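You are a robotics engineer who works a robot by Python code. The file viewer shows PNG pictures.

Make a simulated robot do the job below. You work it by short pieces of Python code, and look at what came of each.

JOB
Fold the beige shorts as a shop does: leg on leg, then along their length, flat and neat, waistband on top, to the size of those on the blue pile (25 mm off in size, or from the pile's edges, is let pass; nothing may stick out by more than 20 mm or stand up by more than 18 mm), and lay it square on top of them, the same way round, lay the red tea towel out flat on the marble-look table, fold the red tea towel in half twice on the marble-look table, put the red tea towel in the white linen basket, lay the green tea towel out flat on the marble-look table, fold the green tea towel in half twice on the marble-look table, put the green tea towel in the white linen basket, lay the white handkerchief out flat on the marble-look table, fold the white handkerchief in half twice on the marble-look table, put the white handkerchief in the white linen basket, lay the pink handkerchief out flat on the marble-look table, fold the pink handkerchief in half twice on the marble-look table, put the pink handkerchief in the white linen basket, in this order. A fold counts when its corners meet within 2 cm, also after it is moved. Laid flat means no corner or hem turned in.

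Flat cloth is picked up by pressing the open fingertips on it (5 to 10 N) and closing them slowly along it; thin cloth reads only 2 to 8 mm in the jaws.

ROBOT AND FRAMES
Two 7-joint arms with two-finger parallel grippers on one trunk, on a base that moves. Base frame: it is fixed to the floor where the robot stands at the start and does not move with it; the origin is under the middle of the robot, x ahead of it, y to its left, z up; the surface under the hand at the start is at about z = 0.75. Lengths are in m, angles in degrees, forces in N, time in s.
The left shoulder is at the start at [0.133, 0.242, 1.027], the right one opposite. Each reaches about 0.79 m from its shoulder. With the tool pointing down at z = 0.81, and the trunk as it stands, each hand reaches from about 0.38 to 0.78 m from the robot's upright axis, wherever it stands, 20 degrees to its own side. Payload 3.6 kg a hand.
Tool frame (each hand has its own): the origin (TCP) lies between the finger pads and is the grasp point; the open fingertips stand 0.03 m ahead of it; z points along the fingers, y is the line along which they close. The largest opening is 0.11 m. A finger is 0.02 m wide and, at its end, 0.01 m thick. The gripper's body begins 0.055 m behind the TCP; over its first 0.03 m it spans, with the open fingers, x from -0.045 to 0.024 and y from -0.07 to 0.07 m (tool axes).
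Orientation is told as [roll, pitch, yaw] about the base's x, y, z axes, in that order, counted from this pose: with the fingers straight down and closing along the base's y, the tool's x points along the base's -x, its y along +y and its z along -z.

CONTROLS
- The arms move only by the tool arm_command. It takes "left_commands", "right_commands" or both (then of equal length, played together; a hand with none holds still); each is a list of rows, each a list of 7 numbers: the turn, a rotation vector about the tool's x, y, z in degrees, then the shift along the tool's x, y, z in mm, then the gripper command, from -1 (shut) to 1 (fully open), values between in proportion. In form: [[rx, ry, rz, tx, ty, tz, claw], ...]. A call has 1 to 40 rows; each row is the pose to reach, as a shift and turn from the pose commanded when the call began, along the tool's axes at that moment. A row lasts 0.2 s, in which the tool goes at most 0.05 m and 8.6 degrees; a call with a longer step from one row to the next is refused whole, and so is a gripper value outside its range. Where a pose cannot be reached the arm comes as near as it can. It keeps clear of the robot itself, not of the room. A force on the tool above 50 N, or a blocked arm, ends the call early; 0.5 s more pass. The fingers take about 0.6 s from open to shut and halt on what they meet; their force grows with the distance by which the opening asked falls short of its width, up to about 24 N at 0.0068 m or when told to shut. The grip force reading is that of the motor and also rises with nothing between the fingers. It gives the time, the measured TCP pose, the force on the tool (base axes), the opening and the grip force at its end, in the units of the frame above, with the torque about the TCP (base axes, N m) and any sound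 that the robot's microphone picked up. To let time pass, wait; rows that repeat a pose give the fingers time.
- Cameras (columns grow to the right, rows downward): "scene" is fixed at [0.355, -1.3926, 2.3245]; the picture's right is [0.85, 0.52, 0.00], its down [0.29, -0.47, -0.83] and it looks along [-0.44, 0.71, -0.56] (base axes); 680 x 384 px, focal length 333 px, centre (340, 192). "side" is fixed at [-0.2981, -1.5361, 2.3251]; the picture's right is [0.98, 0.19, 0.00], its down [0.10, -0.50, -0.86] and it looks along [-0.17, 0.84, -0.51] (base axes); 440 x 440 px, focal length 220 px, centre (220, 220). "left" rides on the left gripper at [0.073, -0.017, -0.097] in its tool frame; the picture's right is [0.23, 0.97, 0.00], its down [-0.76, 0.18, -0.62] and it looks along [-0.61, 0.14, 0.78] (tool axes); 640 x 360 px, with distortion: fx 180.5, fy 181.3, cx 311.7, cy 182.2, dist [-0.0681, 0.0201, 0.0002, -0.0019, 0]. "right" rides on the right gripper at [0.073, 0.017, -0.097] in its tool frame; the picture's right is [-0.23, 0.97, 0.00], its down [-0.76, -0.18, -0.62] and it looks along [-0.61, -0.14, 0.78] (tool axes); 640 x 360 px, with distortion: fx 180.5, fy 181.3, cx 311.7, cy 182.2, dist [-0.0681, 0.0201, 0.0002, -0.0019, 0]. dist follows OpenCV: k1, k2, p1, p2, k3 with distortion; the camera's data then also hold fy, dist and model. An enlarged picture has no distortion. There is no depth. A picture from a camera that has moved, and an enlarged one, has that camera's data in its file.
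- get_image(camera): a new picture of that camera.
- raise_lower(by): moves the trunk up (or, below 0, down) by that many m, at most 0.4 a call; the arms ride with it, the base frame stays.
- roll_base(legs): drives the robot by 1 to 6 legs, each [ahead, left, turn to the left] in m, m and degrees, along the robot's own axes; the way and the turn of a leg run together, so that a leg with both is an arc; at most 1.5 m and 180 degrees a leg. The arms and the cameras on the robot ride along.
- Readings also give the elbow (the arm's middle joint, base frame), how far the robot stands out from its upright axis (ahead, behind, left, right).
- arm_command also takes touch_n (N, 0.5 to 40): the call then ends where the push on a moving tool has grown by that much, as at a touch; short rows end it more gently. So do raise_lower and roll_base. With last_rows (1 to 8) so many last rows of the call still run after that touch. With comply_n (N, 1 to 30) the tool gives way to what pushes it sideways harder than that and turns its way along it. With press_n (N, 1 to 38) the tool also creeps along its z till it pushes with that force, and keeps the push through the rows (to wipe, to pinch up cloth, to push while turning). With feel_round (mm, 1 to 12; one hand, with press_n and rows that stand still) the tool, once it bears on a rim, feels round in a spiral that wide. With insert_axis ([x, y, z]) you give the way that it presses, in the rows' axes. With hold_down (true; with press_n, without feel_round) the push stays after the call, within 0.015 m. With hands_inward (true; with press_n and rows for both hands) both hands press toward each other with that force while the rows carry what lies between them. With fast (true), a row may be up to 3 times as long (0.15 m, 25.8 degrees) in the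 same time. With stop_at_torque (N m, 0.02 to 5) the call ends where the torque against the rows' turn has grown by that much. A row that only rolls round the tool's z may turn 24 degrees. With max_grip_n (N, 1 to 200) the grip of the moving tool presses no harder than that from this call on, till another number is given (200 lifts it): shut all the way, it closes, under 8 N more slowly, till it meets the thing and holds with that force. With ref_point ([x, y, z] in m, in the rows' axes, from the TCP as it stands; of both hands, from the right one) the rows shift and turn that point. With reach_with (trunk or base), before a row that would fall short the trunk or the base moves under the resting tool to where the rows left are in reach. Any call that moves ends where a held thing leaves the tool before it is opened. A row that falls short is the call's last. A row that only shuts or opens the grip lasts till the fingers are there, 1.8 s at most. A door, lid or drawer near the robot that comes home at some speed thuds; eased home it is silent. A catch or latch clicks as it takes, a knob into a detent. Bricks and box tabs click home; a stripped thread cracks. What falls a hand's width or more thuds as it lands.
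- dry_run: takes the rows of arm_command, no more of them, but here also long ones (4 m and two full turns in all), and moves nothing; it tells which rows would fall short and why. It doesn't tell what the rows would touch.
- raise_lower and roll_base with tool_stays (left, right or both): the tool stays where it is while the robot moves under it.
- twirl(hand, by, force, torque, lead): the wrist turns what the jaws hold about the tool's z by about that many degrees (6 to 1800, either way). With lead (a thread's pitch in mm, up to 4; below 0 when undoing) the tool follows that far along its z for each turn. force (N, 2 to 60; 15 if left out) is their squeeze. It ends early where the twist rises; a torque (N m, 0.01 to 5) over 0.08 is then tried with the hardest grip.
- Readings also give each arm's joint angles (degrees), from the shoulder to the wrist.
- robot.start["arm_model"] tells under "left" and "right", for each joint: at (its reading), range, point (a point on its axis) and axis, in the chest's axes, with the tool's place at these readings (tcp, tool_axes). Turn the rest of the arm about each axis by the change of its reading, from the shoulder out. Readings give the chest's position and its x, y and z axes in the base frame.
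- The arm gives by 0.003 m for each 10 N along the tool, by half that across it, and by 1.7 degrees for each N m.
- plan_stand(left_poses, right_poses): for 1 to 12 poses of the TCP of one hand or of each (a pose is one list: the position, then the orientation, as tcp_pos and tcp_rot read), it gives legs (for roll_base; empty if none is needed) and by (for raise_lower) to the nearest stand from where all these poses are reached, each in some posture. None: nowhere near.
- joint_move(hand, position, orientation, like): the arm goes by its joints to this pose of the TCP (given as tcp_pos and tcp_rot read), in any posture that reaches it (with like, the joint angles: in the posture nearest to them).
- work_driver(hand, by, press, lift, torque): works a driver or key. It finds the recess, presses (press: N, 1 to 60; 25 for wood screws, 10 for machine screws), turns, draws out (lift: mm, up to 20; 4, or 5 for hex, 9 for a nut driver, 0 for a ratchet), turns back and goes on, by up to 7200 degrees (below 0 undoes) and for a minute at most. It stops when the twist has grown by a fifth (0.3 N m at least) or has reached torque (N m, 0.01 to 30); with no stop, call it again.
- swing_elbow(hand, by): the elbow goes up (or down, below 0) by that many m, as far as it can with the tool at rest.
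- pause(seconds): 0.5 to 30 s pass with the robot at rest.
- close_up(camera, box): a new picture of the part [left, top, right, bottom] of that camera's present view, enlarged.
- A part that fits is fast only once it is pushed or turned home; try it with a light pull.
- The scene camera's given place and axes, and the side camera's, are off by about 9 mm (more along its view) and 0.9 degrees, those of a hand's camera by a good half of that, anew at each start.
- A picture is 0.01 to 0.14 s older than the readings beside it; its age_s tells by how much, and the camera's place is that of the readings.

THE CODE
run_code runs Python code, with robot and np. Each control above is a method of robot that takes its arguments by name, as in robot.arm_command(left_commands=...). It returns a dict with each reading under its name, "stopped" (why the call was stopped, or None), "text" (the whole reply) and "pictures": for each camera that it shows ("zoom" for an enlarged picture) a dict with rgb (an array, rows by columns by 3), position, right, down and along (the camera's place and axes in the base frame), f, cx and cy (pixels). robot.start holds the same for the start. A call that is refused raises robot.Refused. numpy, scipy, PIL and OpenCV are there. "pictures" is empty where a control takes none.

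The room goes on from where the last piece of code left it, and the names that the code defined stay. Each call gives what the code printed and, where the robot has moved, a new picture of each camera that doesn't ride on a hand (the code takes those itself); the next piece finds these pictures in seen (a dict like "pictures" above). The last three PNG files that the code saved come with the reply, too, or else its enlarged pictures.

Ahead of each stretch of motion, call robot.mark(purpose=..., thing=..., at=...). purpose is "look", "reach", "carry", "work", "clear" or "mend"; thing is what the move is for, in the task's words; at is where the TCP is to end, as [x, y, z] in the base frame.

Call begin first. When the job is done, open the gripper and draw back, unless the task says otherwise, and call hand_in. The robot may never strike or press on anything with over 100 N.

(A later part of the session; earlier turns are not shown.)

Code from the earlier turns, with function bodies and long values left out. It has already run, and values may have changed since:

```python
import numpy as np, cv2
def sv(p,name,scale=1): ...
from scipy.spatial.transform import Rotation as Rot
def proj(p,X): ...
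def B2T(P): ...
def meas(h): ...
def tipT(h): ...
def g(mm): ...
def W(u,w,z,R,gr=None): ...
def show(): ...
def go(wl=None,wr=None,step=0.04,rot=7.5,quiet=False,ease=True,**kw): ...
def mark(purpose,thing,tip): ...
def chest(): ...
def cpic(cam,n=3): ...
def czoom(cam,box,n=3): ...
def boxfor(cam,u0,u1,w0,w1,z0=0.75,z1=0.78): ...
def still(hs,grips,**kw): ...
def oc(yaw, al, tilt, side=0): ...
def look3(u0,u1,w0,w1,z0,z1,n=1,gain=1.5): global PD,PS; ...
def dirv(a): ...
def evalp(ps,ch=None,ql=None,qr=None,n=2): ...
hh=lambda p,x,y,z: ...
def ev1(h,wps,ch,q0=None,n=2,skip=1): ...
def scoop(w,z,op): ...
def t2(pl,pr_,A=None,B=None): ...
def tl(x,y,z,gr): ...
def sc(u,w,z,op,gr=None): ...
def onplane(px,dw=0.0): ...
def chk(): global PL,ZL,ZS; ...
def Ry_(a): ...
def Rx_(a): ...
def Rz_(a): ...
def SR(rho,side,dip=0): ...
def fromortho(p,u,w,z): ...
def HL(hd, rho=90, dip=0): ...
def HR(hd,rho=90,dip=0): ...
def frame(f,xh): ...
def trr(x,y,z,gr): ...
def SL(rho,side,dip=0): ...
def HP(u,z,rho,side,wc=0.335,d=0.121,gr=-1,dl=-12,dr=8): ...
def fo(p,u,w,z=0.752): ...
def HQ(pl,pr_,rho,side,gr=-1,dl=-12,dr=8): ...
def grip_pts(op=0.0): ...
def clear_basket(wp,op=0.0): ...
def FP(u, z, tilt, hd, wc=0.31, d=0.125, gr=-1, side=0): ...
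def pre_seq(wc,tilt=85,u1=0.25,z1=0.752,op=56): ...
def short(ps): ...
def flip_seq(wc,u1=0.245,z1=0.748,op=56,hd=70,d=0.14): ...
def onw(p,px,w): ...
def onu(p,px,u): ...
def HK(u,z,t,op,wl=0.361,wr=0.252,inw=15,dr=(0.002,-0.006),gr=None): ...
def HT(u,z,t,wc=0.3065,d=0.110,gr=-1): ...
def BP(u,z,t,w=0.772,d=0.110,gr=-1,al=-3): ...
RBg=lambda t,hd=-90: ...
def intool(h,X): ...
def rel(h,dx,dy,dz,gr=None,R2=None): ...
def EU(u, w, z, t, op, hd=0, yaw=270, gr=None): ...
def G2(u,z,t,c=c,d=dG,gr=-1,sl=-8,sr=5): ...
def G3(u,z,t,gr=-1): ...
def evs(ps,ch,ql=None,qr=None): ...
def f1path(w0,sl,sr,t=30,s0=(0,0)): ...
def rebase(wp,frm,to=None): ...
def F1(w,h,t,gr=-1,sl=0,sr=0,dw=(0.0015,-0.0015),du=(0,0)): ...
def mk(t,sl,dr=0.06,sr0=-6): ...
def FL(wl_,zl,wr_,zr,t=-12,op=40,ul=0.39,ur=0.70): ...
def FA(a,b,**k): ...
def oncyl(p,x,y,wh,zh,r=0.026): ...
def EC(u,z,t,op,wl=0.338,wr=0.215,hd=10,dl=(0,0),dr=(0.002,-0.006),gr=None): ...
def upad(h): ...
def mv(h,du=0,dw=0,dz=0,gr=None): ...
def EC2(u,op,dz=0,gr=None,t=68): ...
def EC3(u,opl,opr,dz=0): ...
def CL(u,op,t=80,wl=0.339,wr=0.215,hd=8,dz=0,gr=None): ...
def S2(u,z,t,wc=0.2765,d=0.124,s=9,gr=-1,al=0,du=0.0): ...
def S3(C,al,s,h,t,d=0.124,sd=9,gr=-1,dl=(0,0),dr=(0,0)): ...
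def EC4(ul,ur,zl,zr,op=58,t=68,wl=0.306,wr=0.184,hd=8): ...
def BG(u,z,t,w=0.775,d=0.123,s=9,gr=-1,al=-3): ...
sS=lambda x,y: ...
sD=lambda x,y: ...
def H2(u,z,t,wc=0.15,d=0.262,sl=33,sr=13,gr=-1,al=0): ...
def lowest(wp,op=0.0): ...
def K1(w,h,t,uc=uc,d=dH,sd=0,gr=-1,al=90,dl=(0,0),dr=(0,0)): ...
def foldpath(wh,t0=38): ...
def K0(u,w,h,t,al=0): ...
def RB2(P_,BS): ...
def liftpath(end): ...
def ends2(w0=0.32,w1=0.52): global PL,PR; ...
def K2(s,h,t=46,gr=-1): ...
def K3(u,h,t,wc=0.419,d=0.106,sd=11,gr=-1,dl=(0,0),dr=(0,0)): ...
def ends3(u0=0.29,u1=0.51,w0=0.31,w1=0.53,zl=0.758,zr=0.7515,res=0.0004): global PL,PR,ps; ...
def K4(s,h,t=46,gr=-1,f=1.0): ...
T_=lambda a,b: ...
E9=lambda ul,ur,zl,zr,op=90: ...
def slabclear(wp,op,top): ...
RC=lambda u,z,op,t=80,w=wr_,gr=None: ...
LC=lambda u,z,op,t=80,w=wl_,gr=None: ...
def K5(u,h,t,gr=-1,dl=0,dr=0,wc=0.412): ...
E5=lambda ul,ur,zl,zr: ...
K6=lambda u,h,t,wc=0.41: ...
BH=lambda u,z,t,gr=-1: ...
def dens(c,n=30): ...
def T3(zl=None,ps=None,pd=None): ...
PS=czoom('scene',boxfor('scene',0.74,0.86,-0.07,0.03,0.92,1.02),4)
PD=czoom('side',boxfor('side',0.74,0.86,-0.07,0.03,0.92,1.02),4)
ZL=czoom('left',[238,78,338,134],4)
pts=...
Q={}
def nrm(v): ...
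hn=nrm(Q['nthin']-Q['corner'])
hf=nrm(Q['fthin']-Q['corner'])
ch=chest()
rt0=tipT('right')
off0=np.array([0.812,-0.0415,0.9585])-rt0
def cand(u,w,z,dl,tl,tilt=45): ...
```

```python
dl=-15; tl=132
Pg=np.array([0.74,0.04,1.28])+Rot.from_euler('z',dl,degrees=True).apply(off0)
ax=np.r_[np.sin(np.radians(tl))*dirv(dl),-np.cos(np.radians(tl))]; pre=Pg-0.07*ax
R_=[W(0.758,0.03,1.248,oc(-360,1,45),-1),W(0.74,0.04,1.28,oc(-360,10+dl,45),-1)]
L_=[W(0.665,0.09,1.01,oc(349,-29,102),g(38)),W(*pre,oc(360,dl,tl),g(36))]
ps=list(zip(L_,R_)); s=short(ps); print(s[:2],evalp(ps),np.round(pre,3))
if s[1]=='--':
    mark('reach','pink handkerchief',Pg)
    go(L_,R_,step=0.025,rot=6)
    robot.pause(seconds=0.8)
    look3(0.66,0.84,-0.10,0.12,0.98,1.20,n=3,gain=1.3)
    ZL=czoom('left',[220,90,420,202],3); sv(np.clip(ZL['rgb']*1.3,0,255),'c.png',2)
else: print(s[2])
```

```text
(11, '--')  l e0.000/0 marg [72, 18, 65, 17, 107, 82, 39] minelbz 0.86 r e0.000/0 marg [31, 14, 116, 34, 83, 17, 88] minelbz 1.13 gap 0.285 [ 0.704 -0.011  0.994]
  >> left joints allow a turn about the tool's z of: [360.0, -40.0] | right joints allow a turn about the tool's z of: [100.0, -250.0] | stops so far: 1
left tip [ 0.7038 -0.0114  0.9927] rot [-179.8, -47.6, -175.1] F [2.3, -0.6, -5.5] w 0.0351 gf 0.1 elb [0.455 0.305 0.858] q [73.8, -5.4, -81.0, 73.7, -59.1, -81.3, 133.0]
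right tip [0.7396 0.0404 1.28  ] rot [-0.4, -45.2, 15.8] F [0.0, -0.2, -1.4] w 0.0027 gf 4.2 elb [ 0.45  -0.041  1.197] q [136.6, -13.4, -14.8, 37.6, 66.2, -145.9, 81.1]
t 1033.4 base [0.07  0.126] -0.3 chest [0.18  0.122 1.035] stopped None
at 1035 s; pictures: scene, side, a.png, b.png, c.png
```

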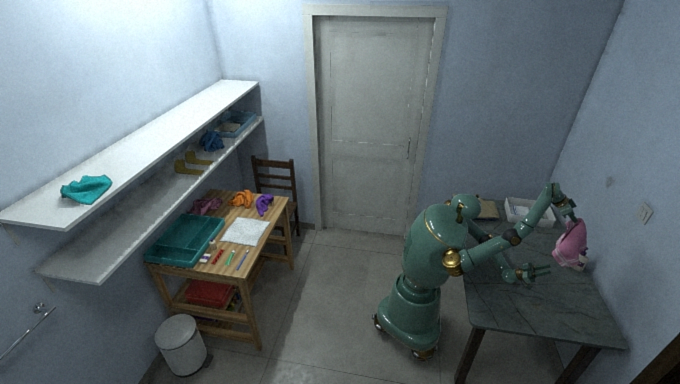

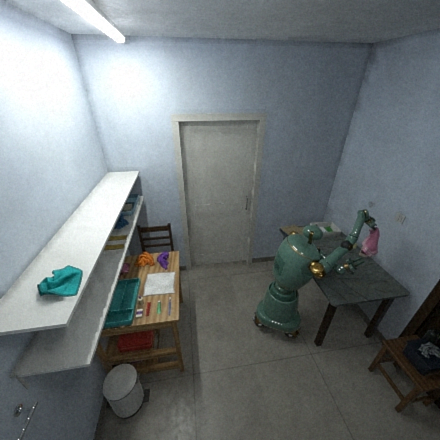

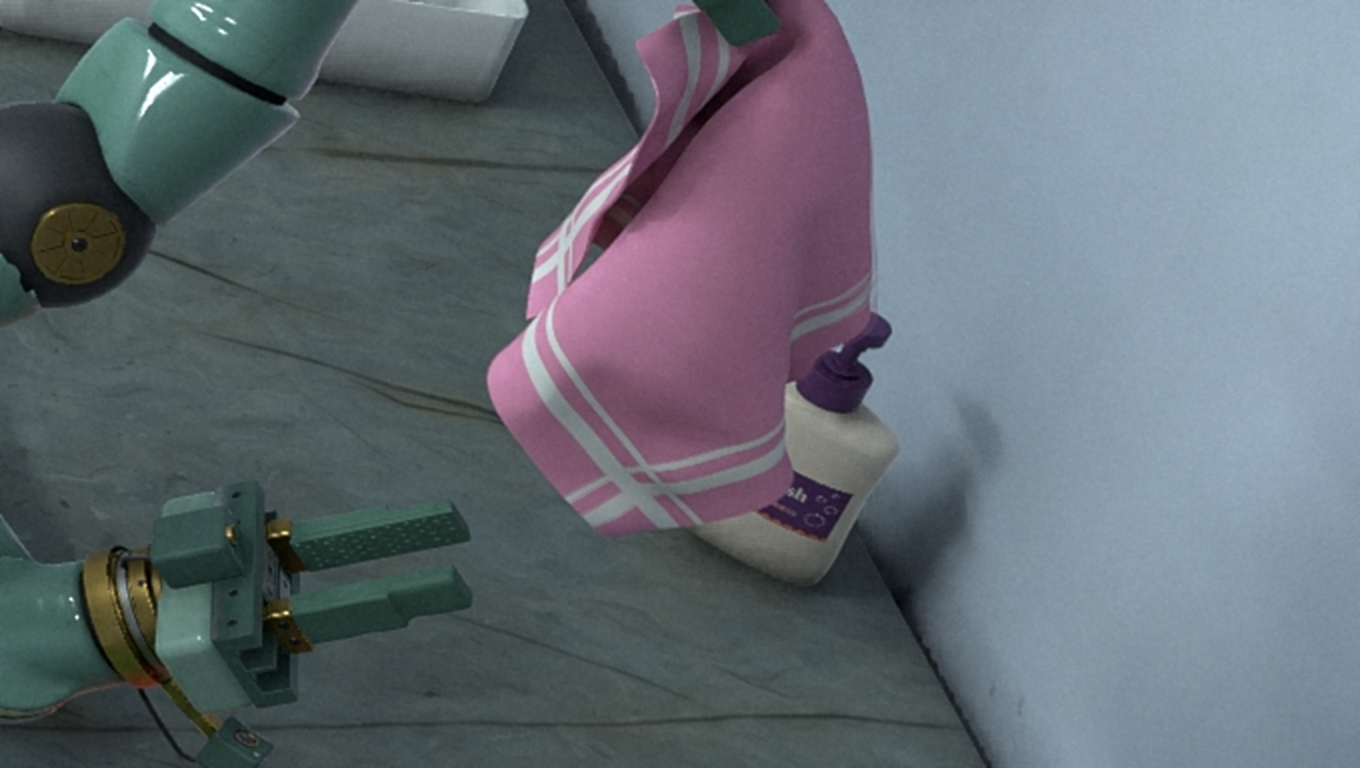

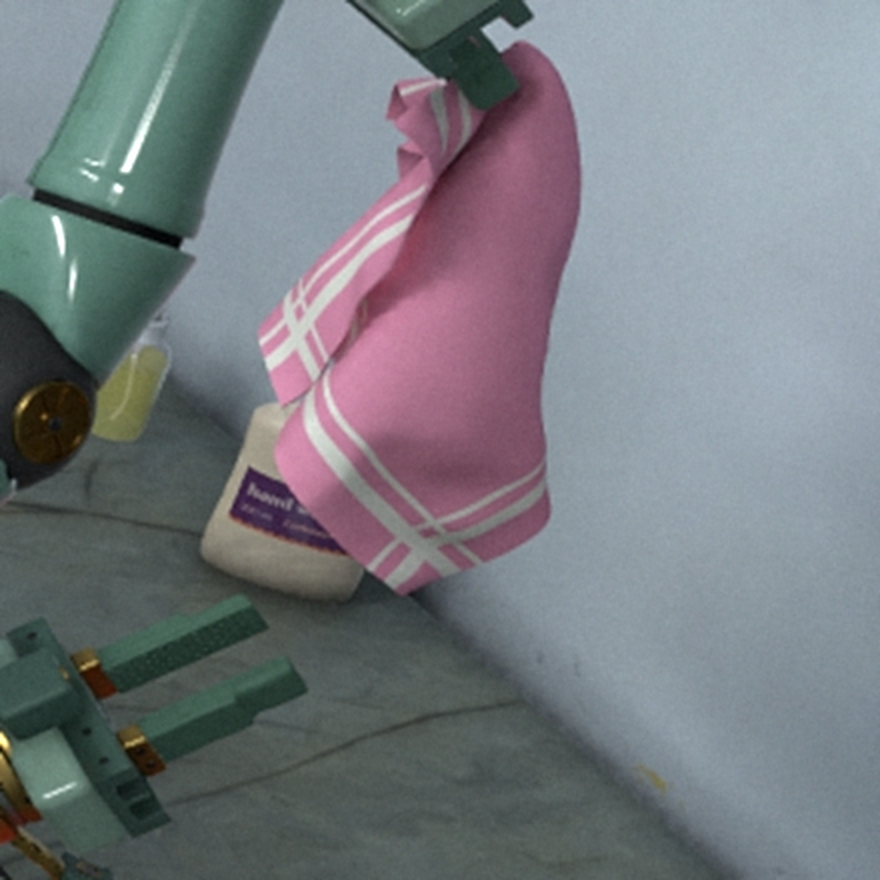

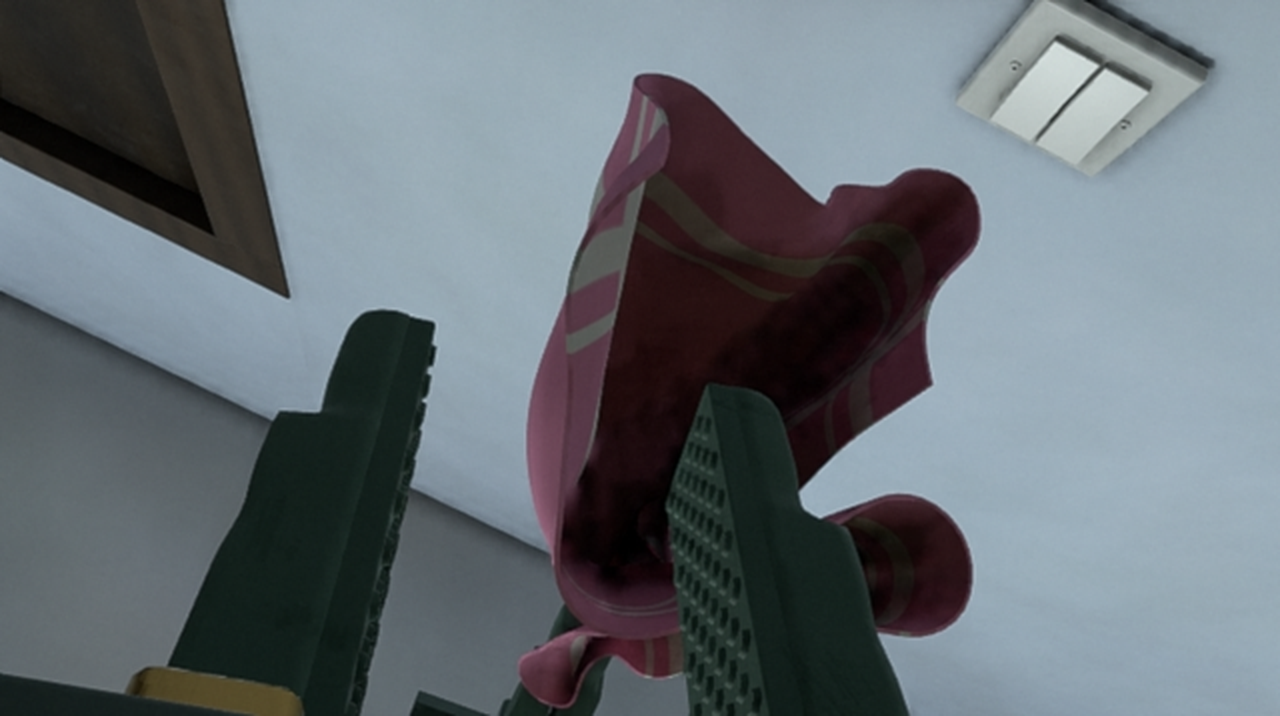

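```python
for k,v in {'nthin':((614,322),(570,500),(368,569)),'nwide':((629,247),(592,520),(393,587)),'corner':((648,178),(608,537),None),'fwide':((660,115),(665,528),(455,573))}.items():
    X,e=T3(*v); print(k,X,e,intool('left',X))
for k,v in {'cross':(None,(630,488),(420,548)),'tip':(None,(461,553),(277,644))}.items():
    X,e=T3(*v); print(k,X,e,intool('left',X))
p,R=meas('left'); tip=p+0.03*R[:,2]
print('pad tips proj',[np.round(2*proj(ZL,tip+R@np.array([x,y,0]))) for x in(0.01,-0.01) for y in(-0.0175,0.0175)])
print(np.round(2*proj(PS,tip)),np.round(2*proj(PD,tip)))
```

```text
nthin [ 0.7363 -0.0113  1.0256] [2.3 0.7 1.8] [-3.1  8.4 45.3]
nwide [ 0.747  -0.0159  1.0187] [3.8 0.3 3.7] [ 9.7  6.7 49.2]
corner [ 0.7546 -0.0164  1.0116] [2.1 2.1] [20.   8.2 49.9]
fwide [ 0.7752 -0.0202  1.0255] [2.9 1.6 2.5] [23.8  9.8 74.7]
cross [ 0.7536 -0.019   1.0432] [0.8 0.8] [-3.5  5.4 71. ]
tip [ 0.7013 -0.0153  0.9847] [0.4 0.4] [ 5.  -4.4 -6.5]
pad tips proj [array([446., 320.]), array([709., 380.]), array([421., 452.]), array([665., 503.])]
[470. 537.] [281. 625.]
at 1035 s; pictures: none, as the robot has not moved
```

```python
X,e=T3(None,(592,520),(393,587)); print(intool('left',X)-np.array([5,-4.4,-6.5]))
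wl=[rel('left',-0.5,6.5,36,gr=g(33)),rel('left',-1,8,72,gr=g(30))]
mark('reach','pink handkerchief',B2T(wl[-1][0]))
go(wl,None,step=0.014,rot=5)
look3(0.68,0.82,-0.07,0.05,0.98,1.10,n=3,gain=1.3)
ZL=czoom('left',[230,105,390,195],3); sv(np.clip(ZL['rgb']*1.7,0,255),'c.png',2)
```

```text
[-1.2  2.  57.7]
  >> left joints allow a turn about the tool's z of: [350.0, -40.0] | stops so far: 1
left tip [ 0.7576 -0.0176  1.0415] rot [-180.0, -47.8, -175.0] F [2.4, -0.7, -5.5] w 0.0321 gf 0.1 elb [0.473 0.285 0.898] q [81.7, -9.1, -77.3, 63.3, -58.0, -73.7, 134.9]
right tip [0.7398 0.0402 1.2798] rot [-0.4, -45.2, 15.8] F [-0.1, -0.1, -1.4] w 0.0027 gf 4.4 elb [ 0.45  -0.041  1.196] q [136.5, -13.4, -14.8, 37.7, 66.3, -145.9, 81.1]
t 1037.0 base [0.07  0.126] -0.3 chest [0.18  0.122 1.035] stopped None
at 1037 s; pictures: scene, side, a.png, b.png, c.png
```

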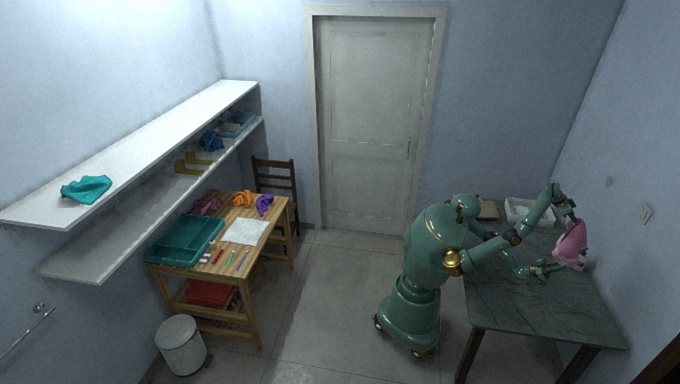

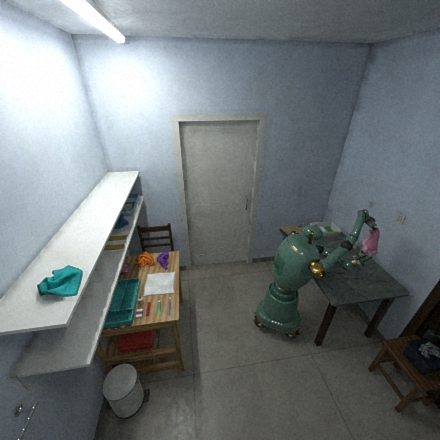

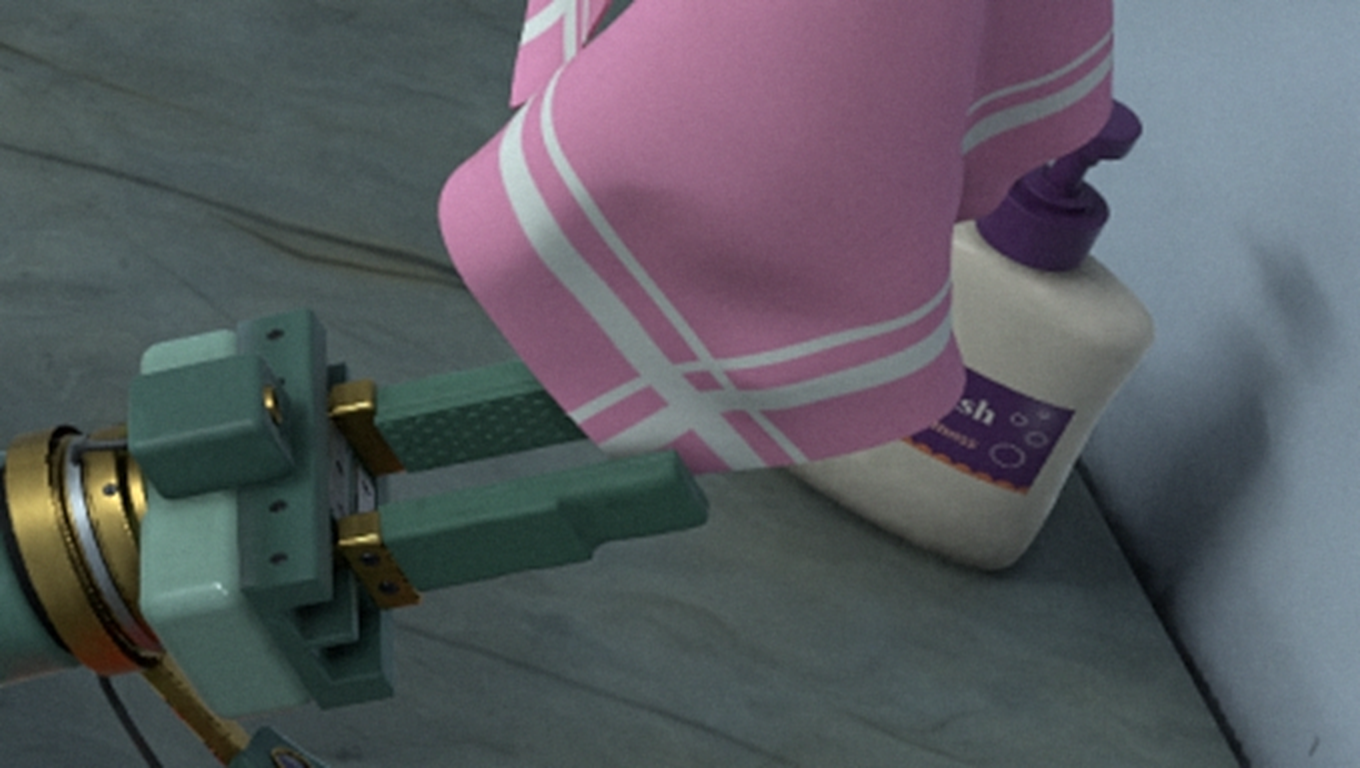

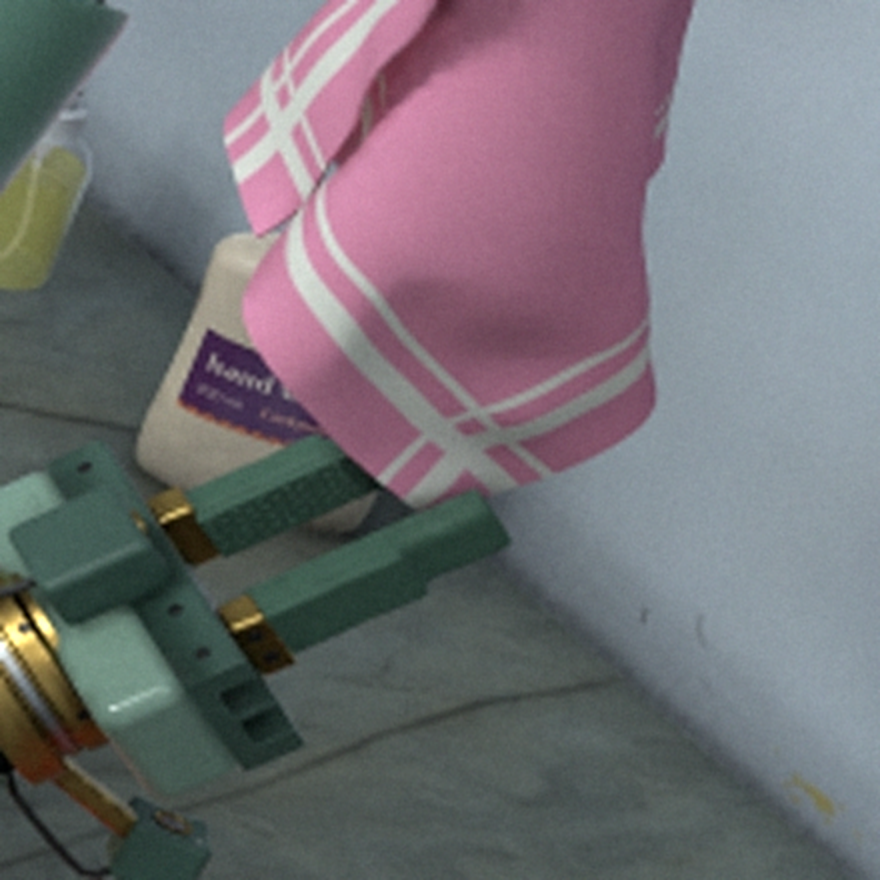

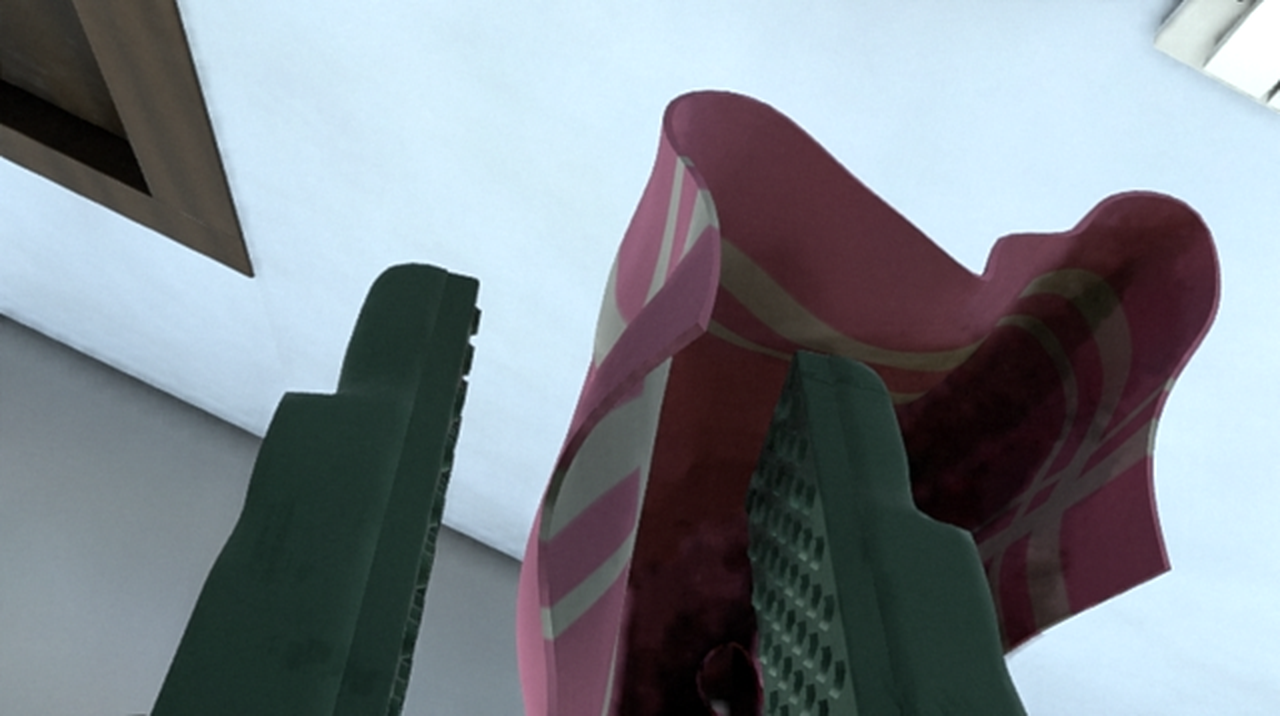

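```python
still(['left'],[g(21),g(14),-1]); show()
look3(0.68,0.82,-0.07,0.05,0.98,1.10,n=3,gain=1.3)
ZL=czoom('left',[230,105,390,195],3); sv(np.clip(ZL['rgb']*1.7,0,255),'c.png',2)
```

```text
>> left_mean force: [2.49, -0.64, -5.37] | right_mean force: [-0.07, -0.14, -1.44] | left joints allow a turn about the tool's z of: [350.0, -40.0] | stops so far: 1
left tip [ 0.7571 -0.0179  1.0411] rot [-179.9, -48.0, -175.0] F [2.5, -0.6, -5.4] w 0.002 gf 24.1 elb [0.473 0.285 0.898] q [81.6, -9.2, -77.3, 63.3, -57.9, -73.7, 134.8]
right tip [0.7398 0.0401 1.2799] rot [-0.4, -45.2, 15.8] F [0.0, -0.2, -1.4] w 0.0027 gf 4.0 elb [ 0.45  -0.041  1.196] q [136.5, -13.4, -14.8, 37.7, 66.3, -145.9, 81.1]
t 1037.9 base [0.07  0.126] -0.3 chest [0.18  0.122 1.035] stopped None
at 1039 s; pictures: scene, side, a.png, b.png, c.png
```

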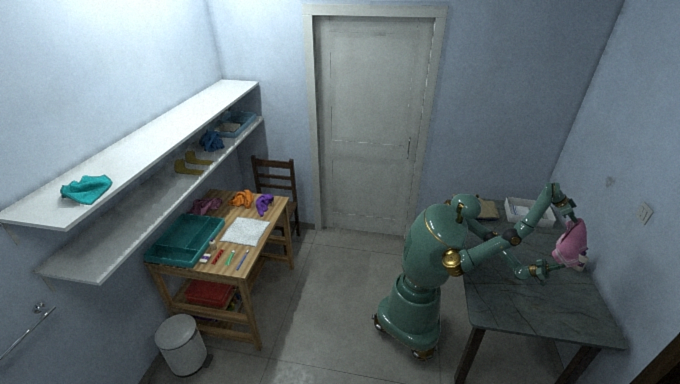

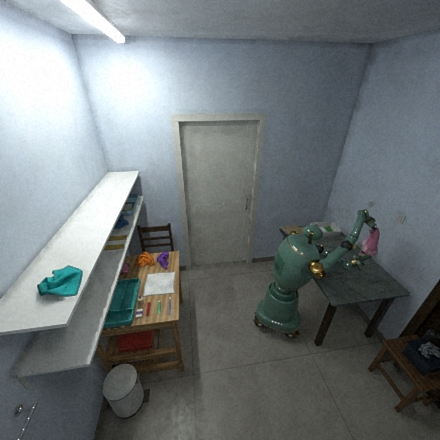

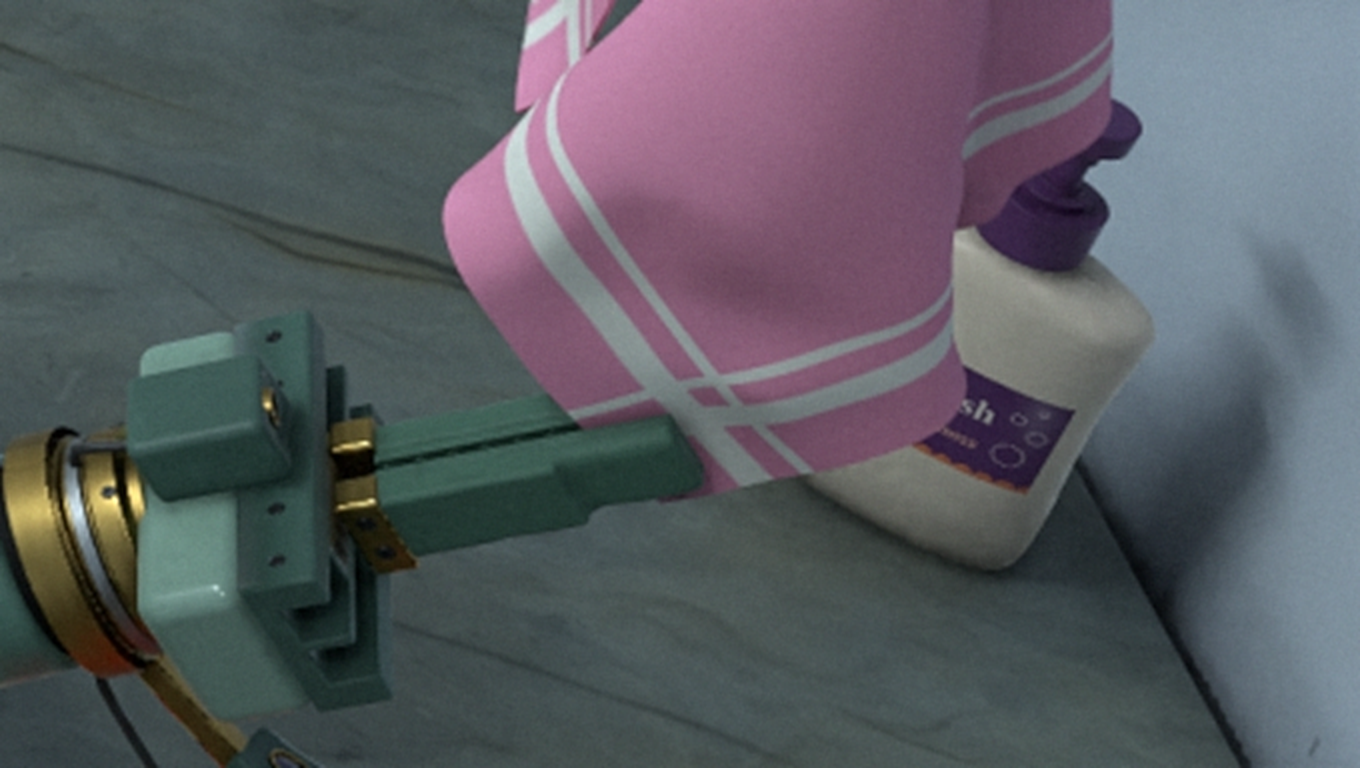

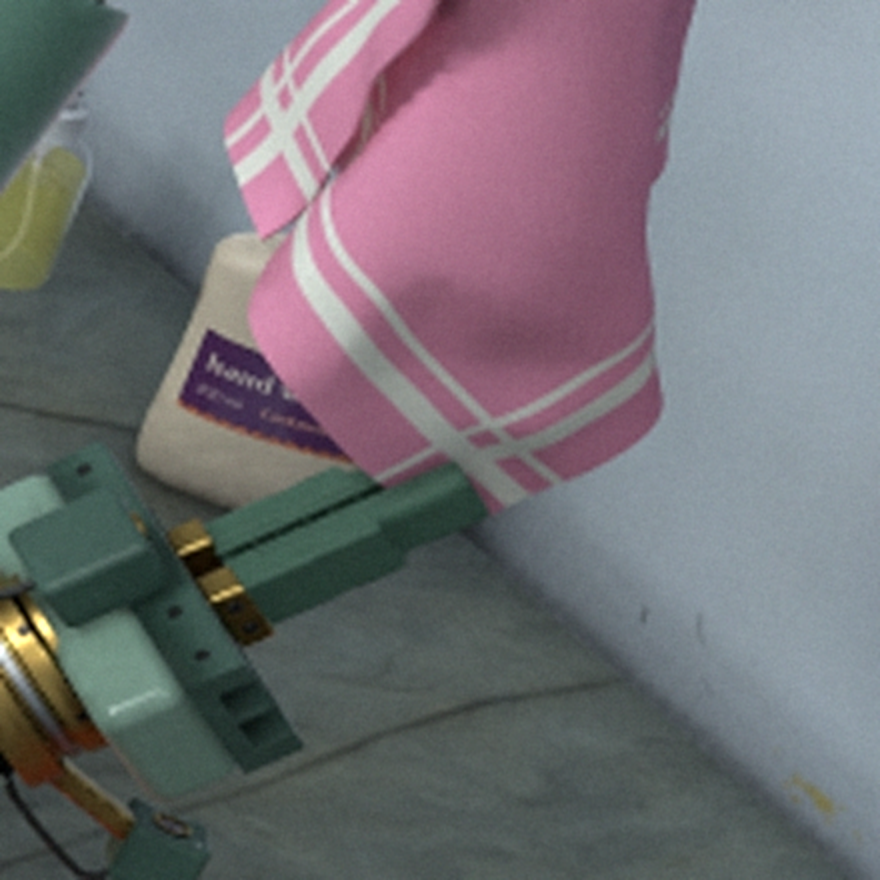

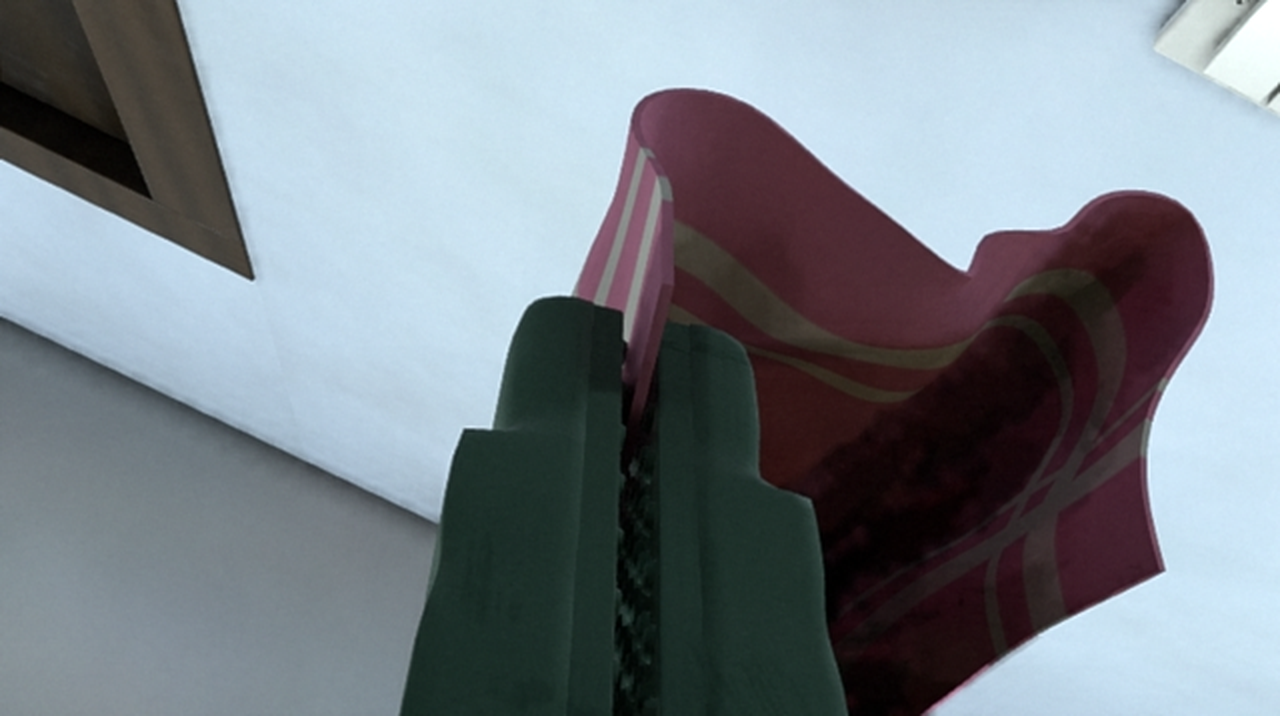

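```python
L_=[W(0.75,0.06,1.07,oc(335,-20,110),-1),W(0.74,0.13,1.15,oc(305,-30,85),-1),W(0.73,0.16,1.24,oc(280,-40,63),-1),W(0.73,0.16,1.27,oc(270,-45,55),-1)]
R_=[W(0.75,-0.035,1.285,oc(-360,0,45),-1),W(0.77,-0.09,1.25,oc(-360,8,46),-1),W(0.775,-0.08,1.16,oc(-360,17,48),-1),W(0.775,-0.02,1.08,oc(-360,26,52),-1)]
ps=list(zip(L_,R_)); s=short(ps); print(s[:2],evalp(ps),[round(float(np.linalg.norm(a[0]-b[0])),3) for a,b in ps])
R2_=[W(0.72,-0.05,1.075,oc(-360,34,58),g(30)),W(0.65,-0.02,1.01,oc(-360,45,68),g(34))]
print(evalp(ps+[(L_[-1],r) for r in R2_]))
```

```text
(18, '--')  l e0.000/0 marg [28, 27, 57, 34, 36, 75, 66] minelbz 0.92 r e0.000/0 marg [35, 15, 130, 40, 73, 15, 93] minelbz 0.96 gap 0.302 [0.235, 0.244, 0.257, 0.266]
 l e0.000/0 marg [28, 27, 57, 34, 36, 75, 66] minelbz 0.92 r e0.000/0 marg [35, 15, 130, 16, 66, 15, 93] minelbz 0.82 gap 0.302
at 1039 s; pictures: scene, side
```

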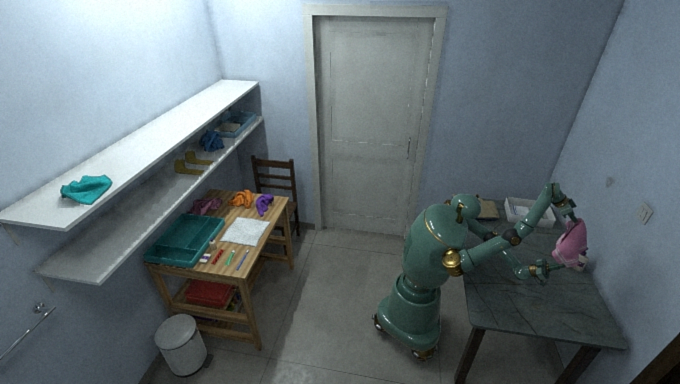

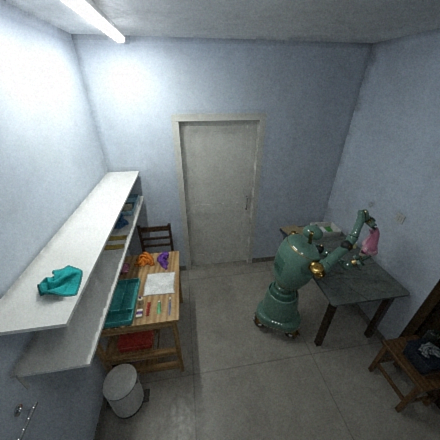

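```python
mark('work','pink handkerchief',(0.73,0.16,1.27))
go(L_,R_,step=0.022,rot=6)
look3(0.62,0.90,-0.10,0.25,0.88,1.30,n=2,gain=1.3)
sv(np.clip(np.vstack([cpic('left',1)['rgb'],cpic('right',1)['rgb']])*1.3,0,255),'c.png',1.5)
```

```text
>> left joints allow a turn about the tool's z of: [120.0, -250.0] | right joints allow a turn about the tool's z of: [140.0, -220.0] | stops so far: 1
left tip [0.73   0.1596 1.269 ] rot [55.0, 0.1, -115.0] F [1.3, 0.9, -1.7] w 0.002 gf 24.4 elb [0.434 0.444 1.22 ] q [146.6, 20.3, -81.5, 59.4, 133.9, -83.6, -61.8]
right tip [ 0.7736 -0.0195  1.0799] rot [0.2, -52.0, 45.3] F [-0.4, 0.0, -0.9] w 0.0027 gf 3.9 elb [ 0.499 -0.167  0.961] q [90.5, 9.8, -15.5, 91.8, 83.9, -131.8, 54.7]
t 1043.9 base [0.07  0.126] -0.3 chest [0.18  0.122 1.035] stopped None
at 1045 s; pictures: scene, side, a.png, b.png, c.png
```

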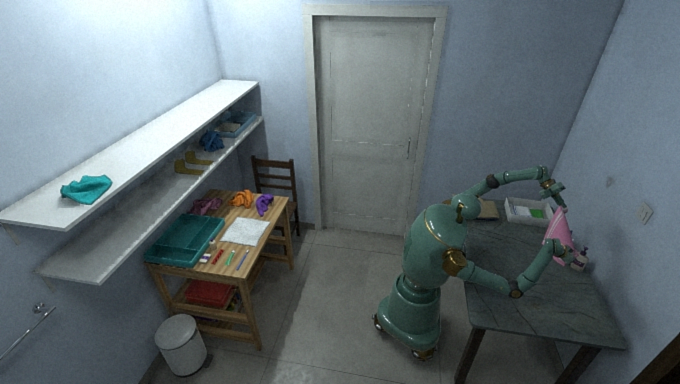

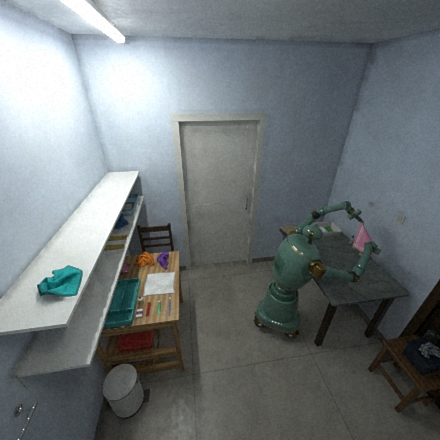

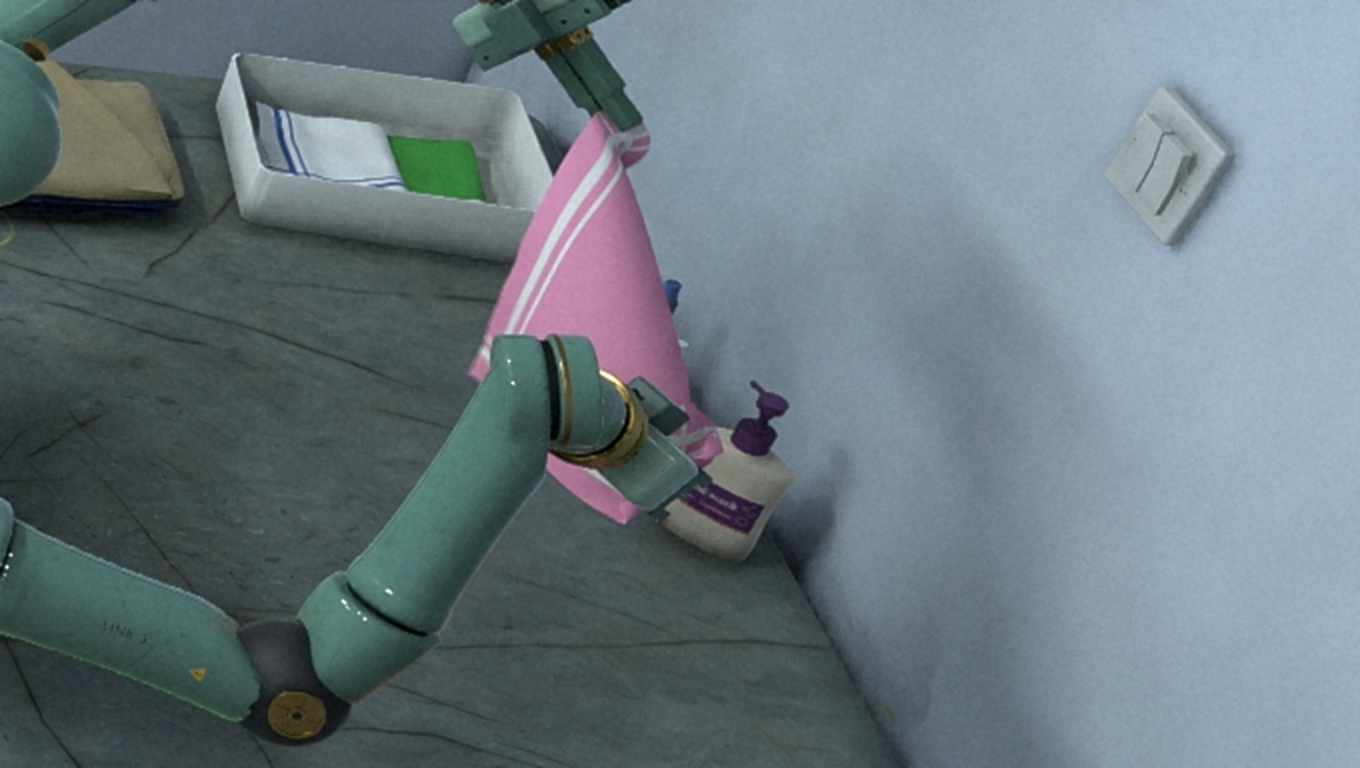

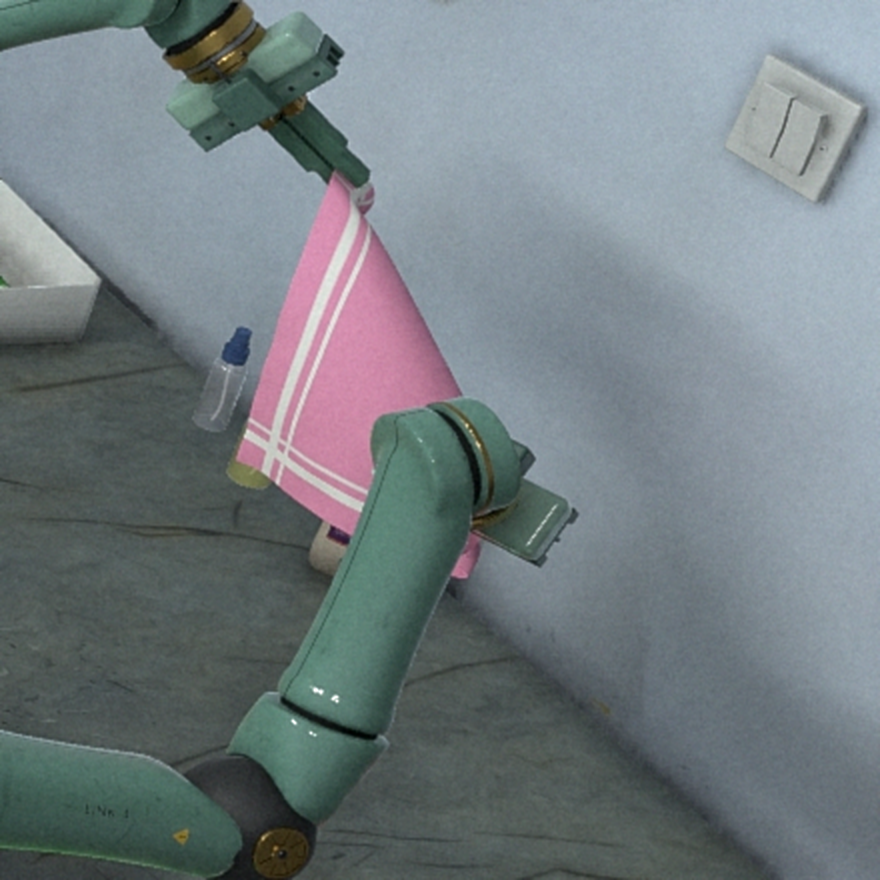

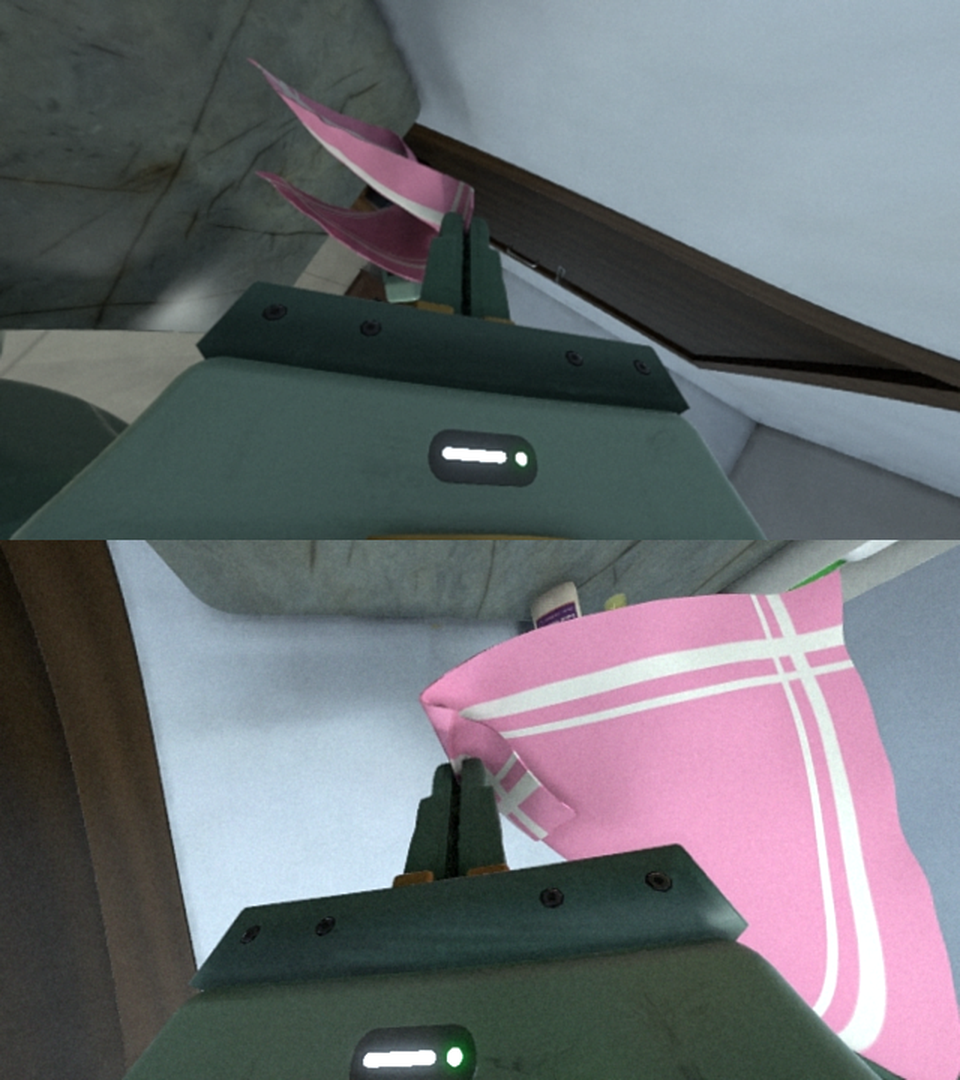

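```python
R2_=[rel('right',0,0,-4,gr=g(20)),W(0.735,-0.04,1.085,oc(-360,30,55),g(32)),W(0.68,-0.03,1.055,oc(-360,38,61),g(34))]
ev1('right',R2_,chest())
mark('clear','pink handkerchief',(0.68,-0.03,1.055))
still(['right'],[g(16),g(24)])
go(None,[rel('right',0,0,-12,gr=g(30))]+R2_[1:],step=0.022,rot=6)
robot.pause(seconds=1.0)
look3(0.60,0.86,-0.05,0.28,0.86,1.30,n=2,gain=1.3)
PL=cpic('left',2); PR=cpic('right',2)
sv(np.clip(np.vstack([PL['rgb'],PR['rgb']])*1.2,0,255),'c.png',1.5)
```

```text
right e0.000/0 marg [79, 33, 131, 26, 64, 29, 115] last q [75, 17, -7, 118, 100, -132, 54] elb [ 0.46 -0.21  0.89]
  >> left_mean force: [1.12, 0.98, -1.65] | right_mean force: [-0.3, 0.0, -1.08] | right joints allow a turn about the tool's z of: [140.0, -220.0] | stops so far: 1
  >> right joints allow a turn about the tool's z of: [120.0, -230.0] | stops so far: 1
left tip [0.7303 0.1595 1.269 ] rot [55.0, 0.0, -114.9] F [1.3, 1.0, -1.6] w 0.002 gf 23.7 elb [0.434 0.444 1.22 ] q [146.6, 20.3, -81.6, 59.4, 133.8, -83.5, -61.7]
right tip [ 0.6808 -0.0302  1.0548] rot [-0.1, -61.0, 58.4] F [0.0, -0.1, -0.9] w 0.0347 gf 0.1 elb [ 0.463 -0.205  0.886] q [74.5, 16.0, -5.5, 118.3, 100.6, -133.5, 54.4]
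t 1047.8 base [0.07  0.126] -0.3 chest [0.18  0.122 1.035] stopped None
at 1052 s; pictures: scene, side, a.png, b.png, c.png
```

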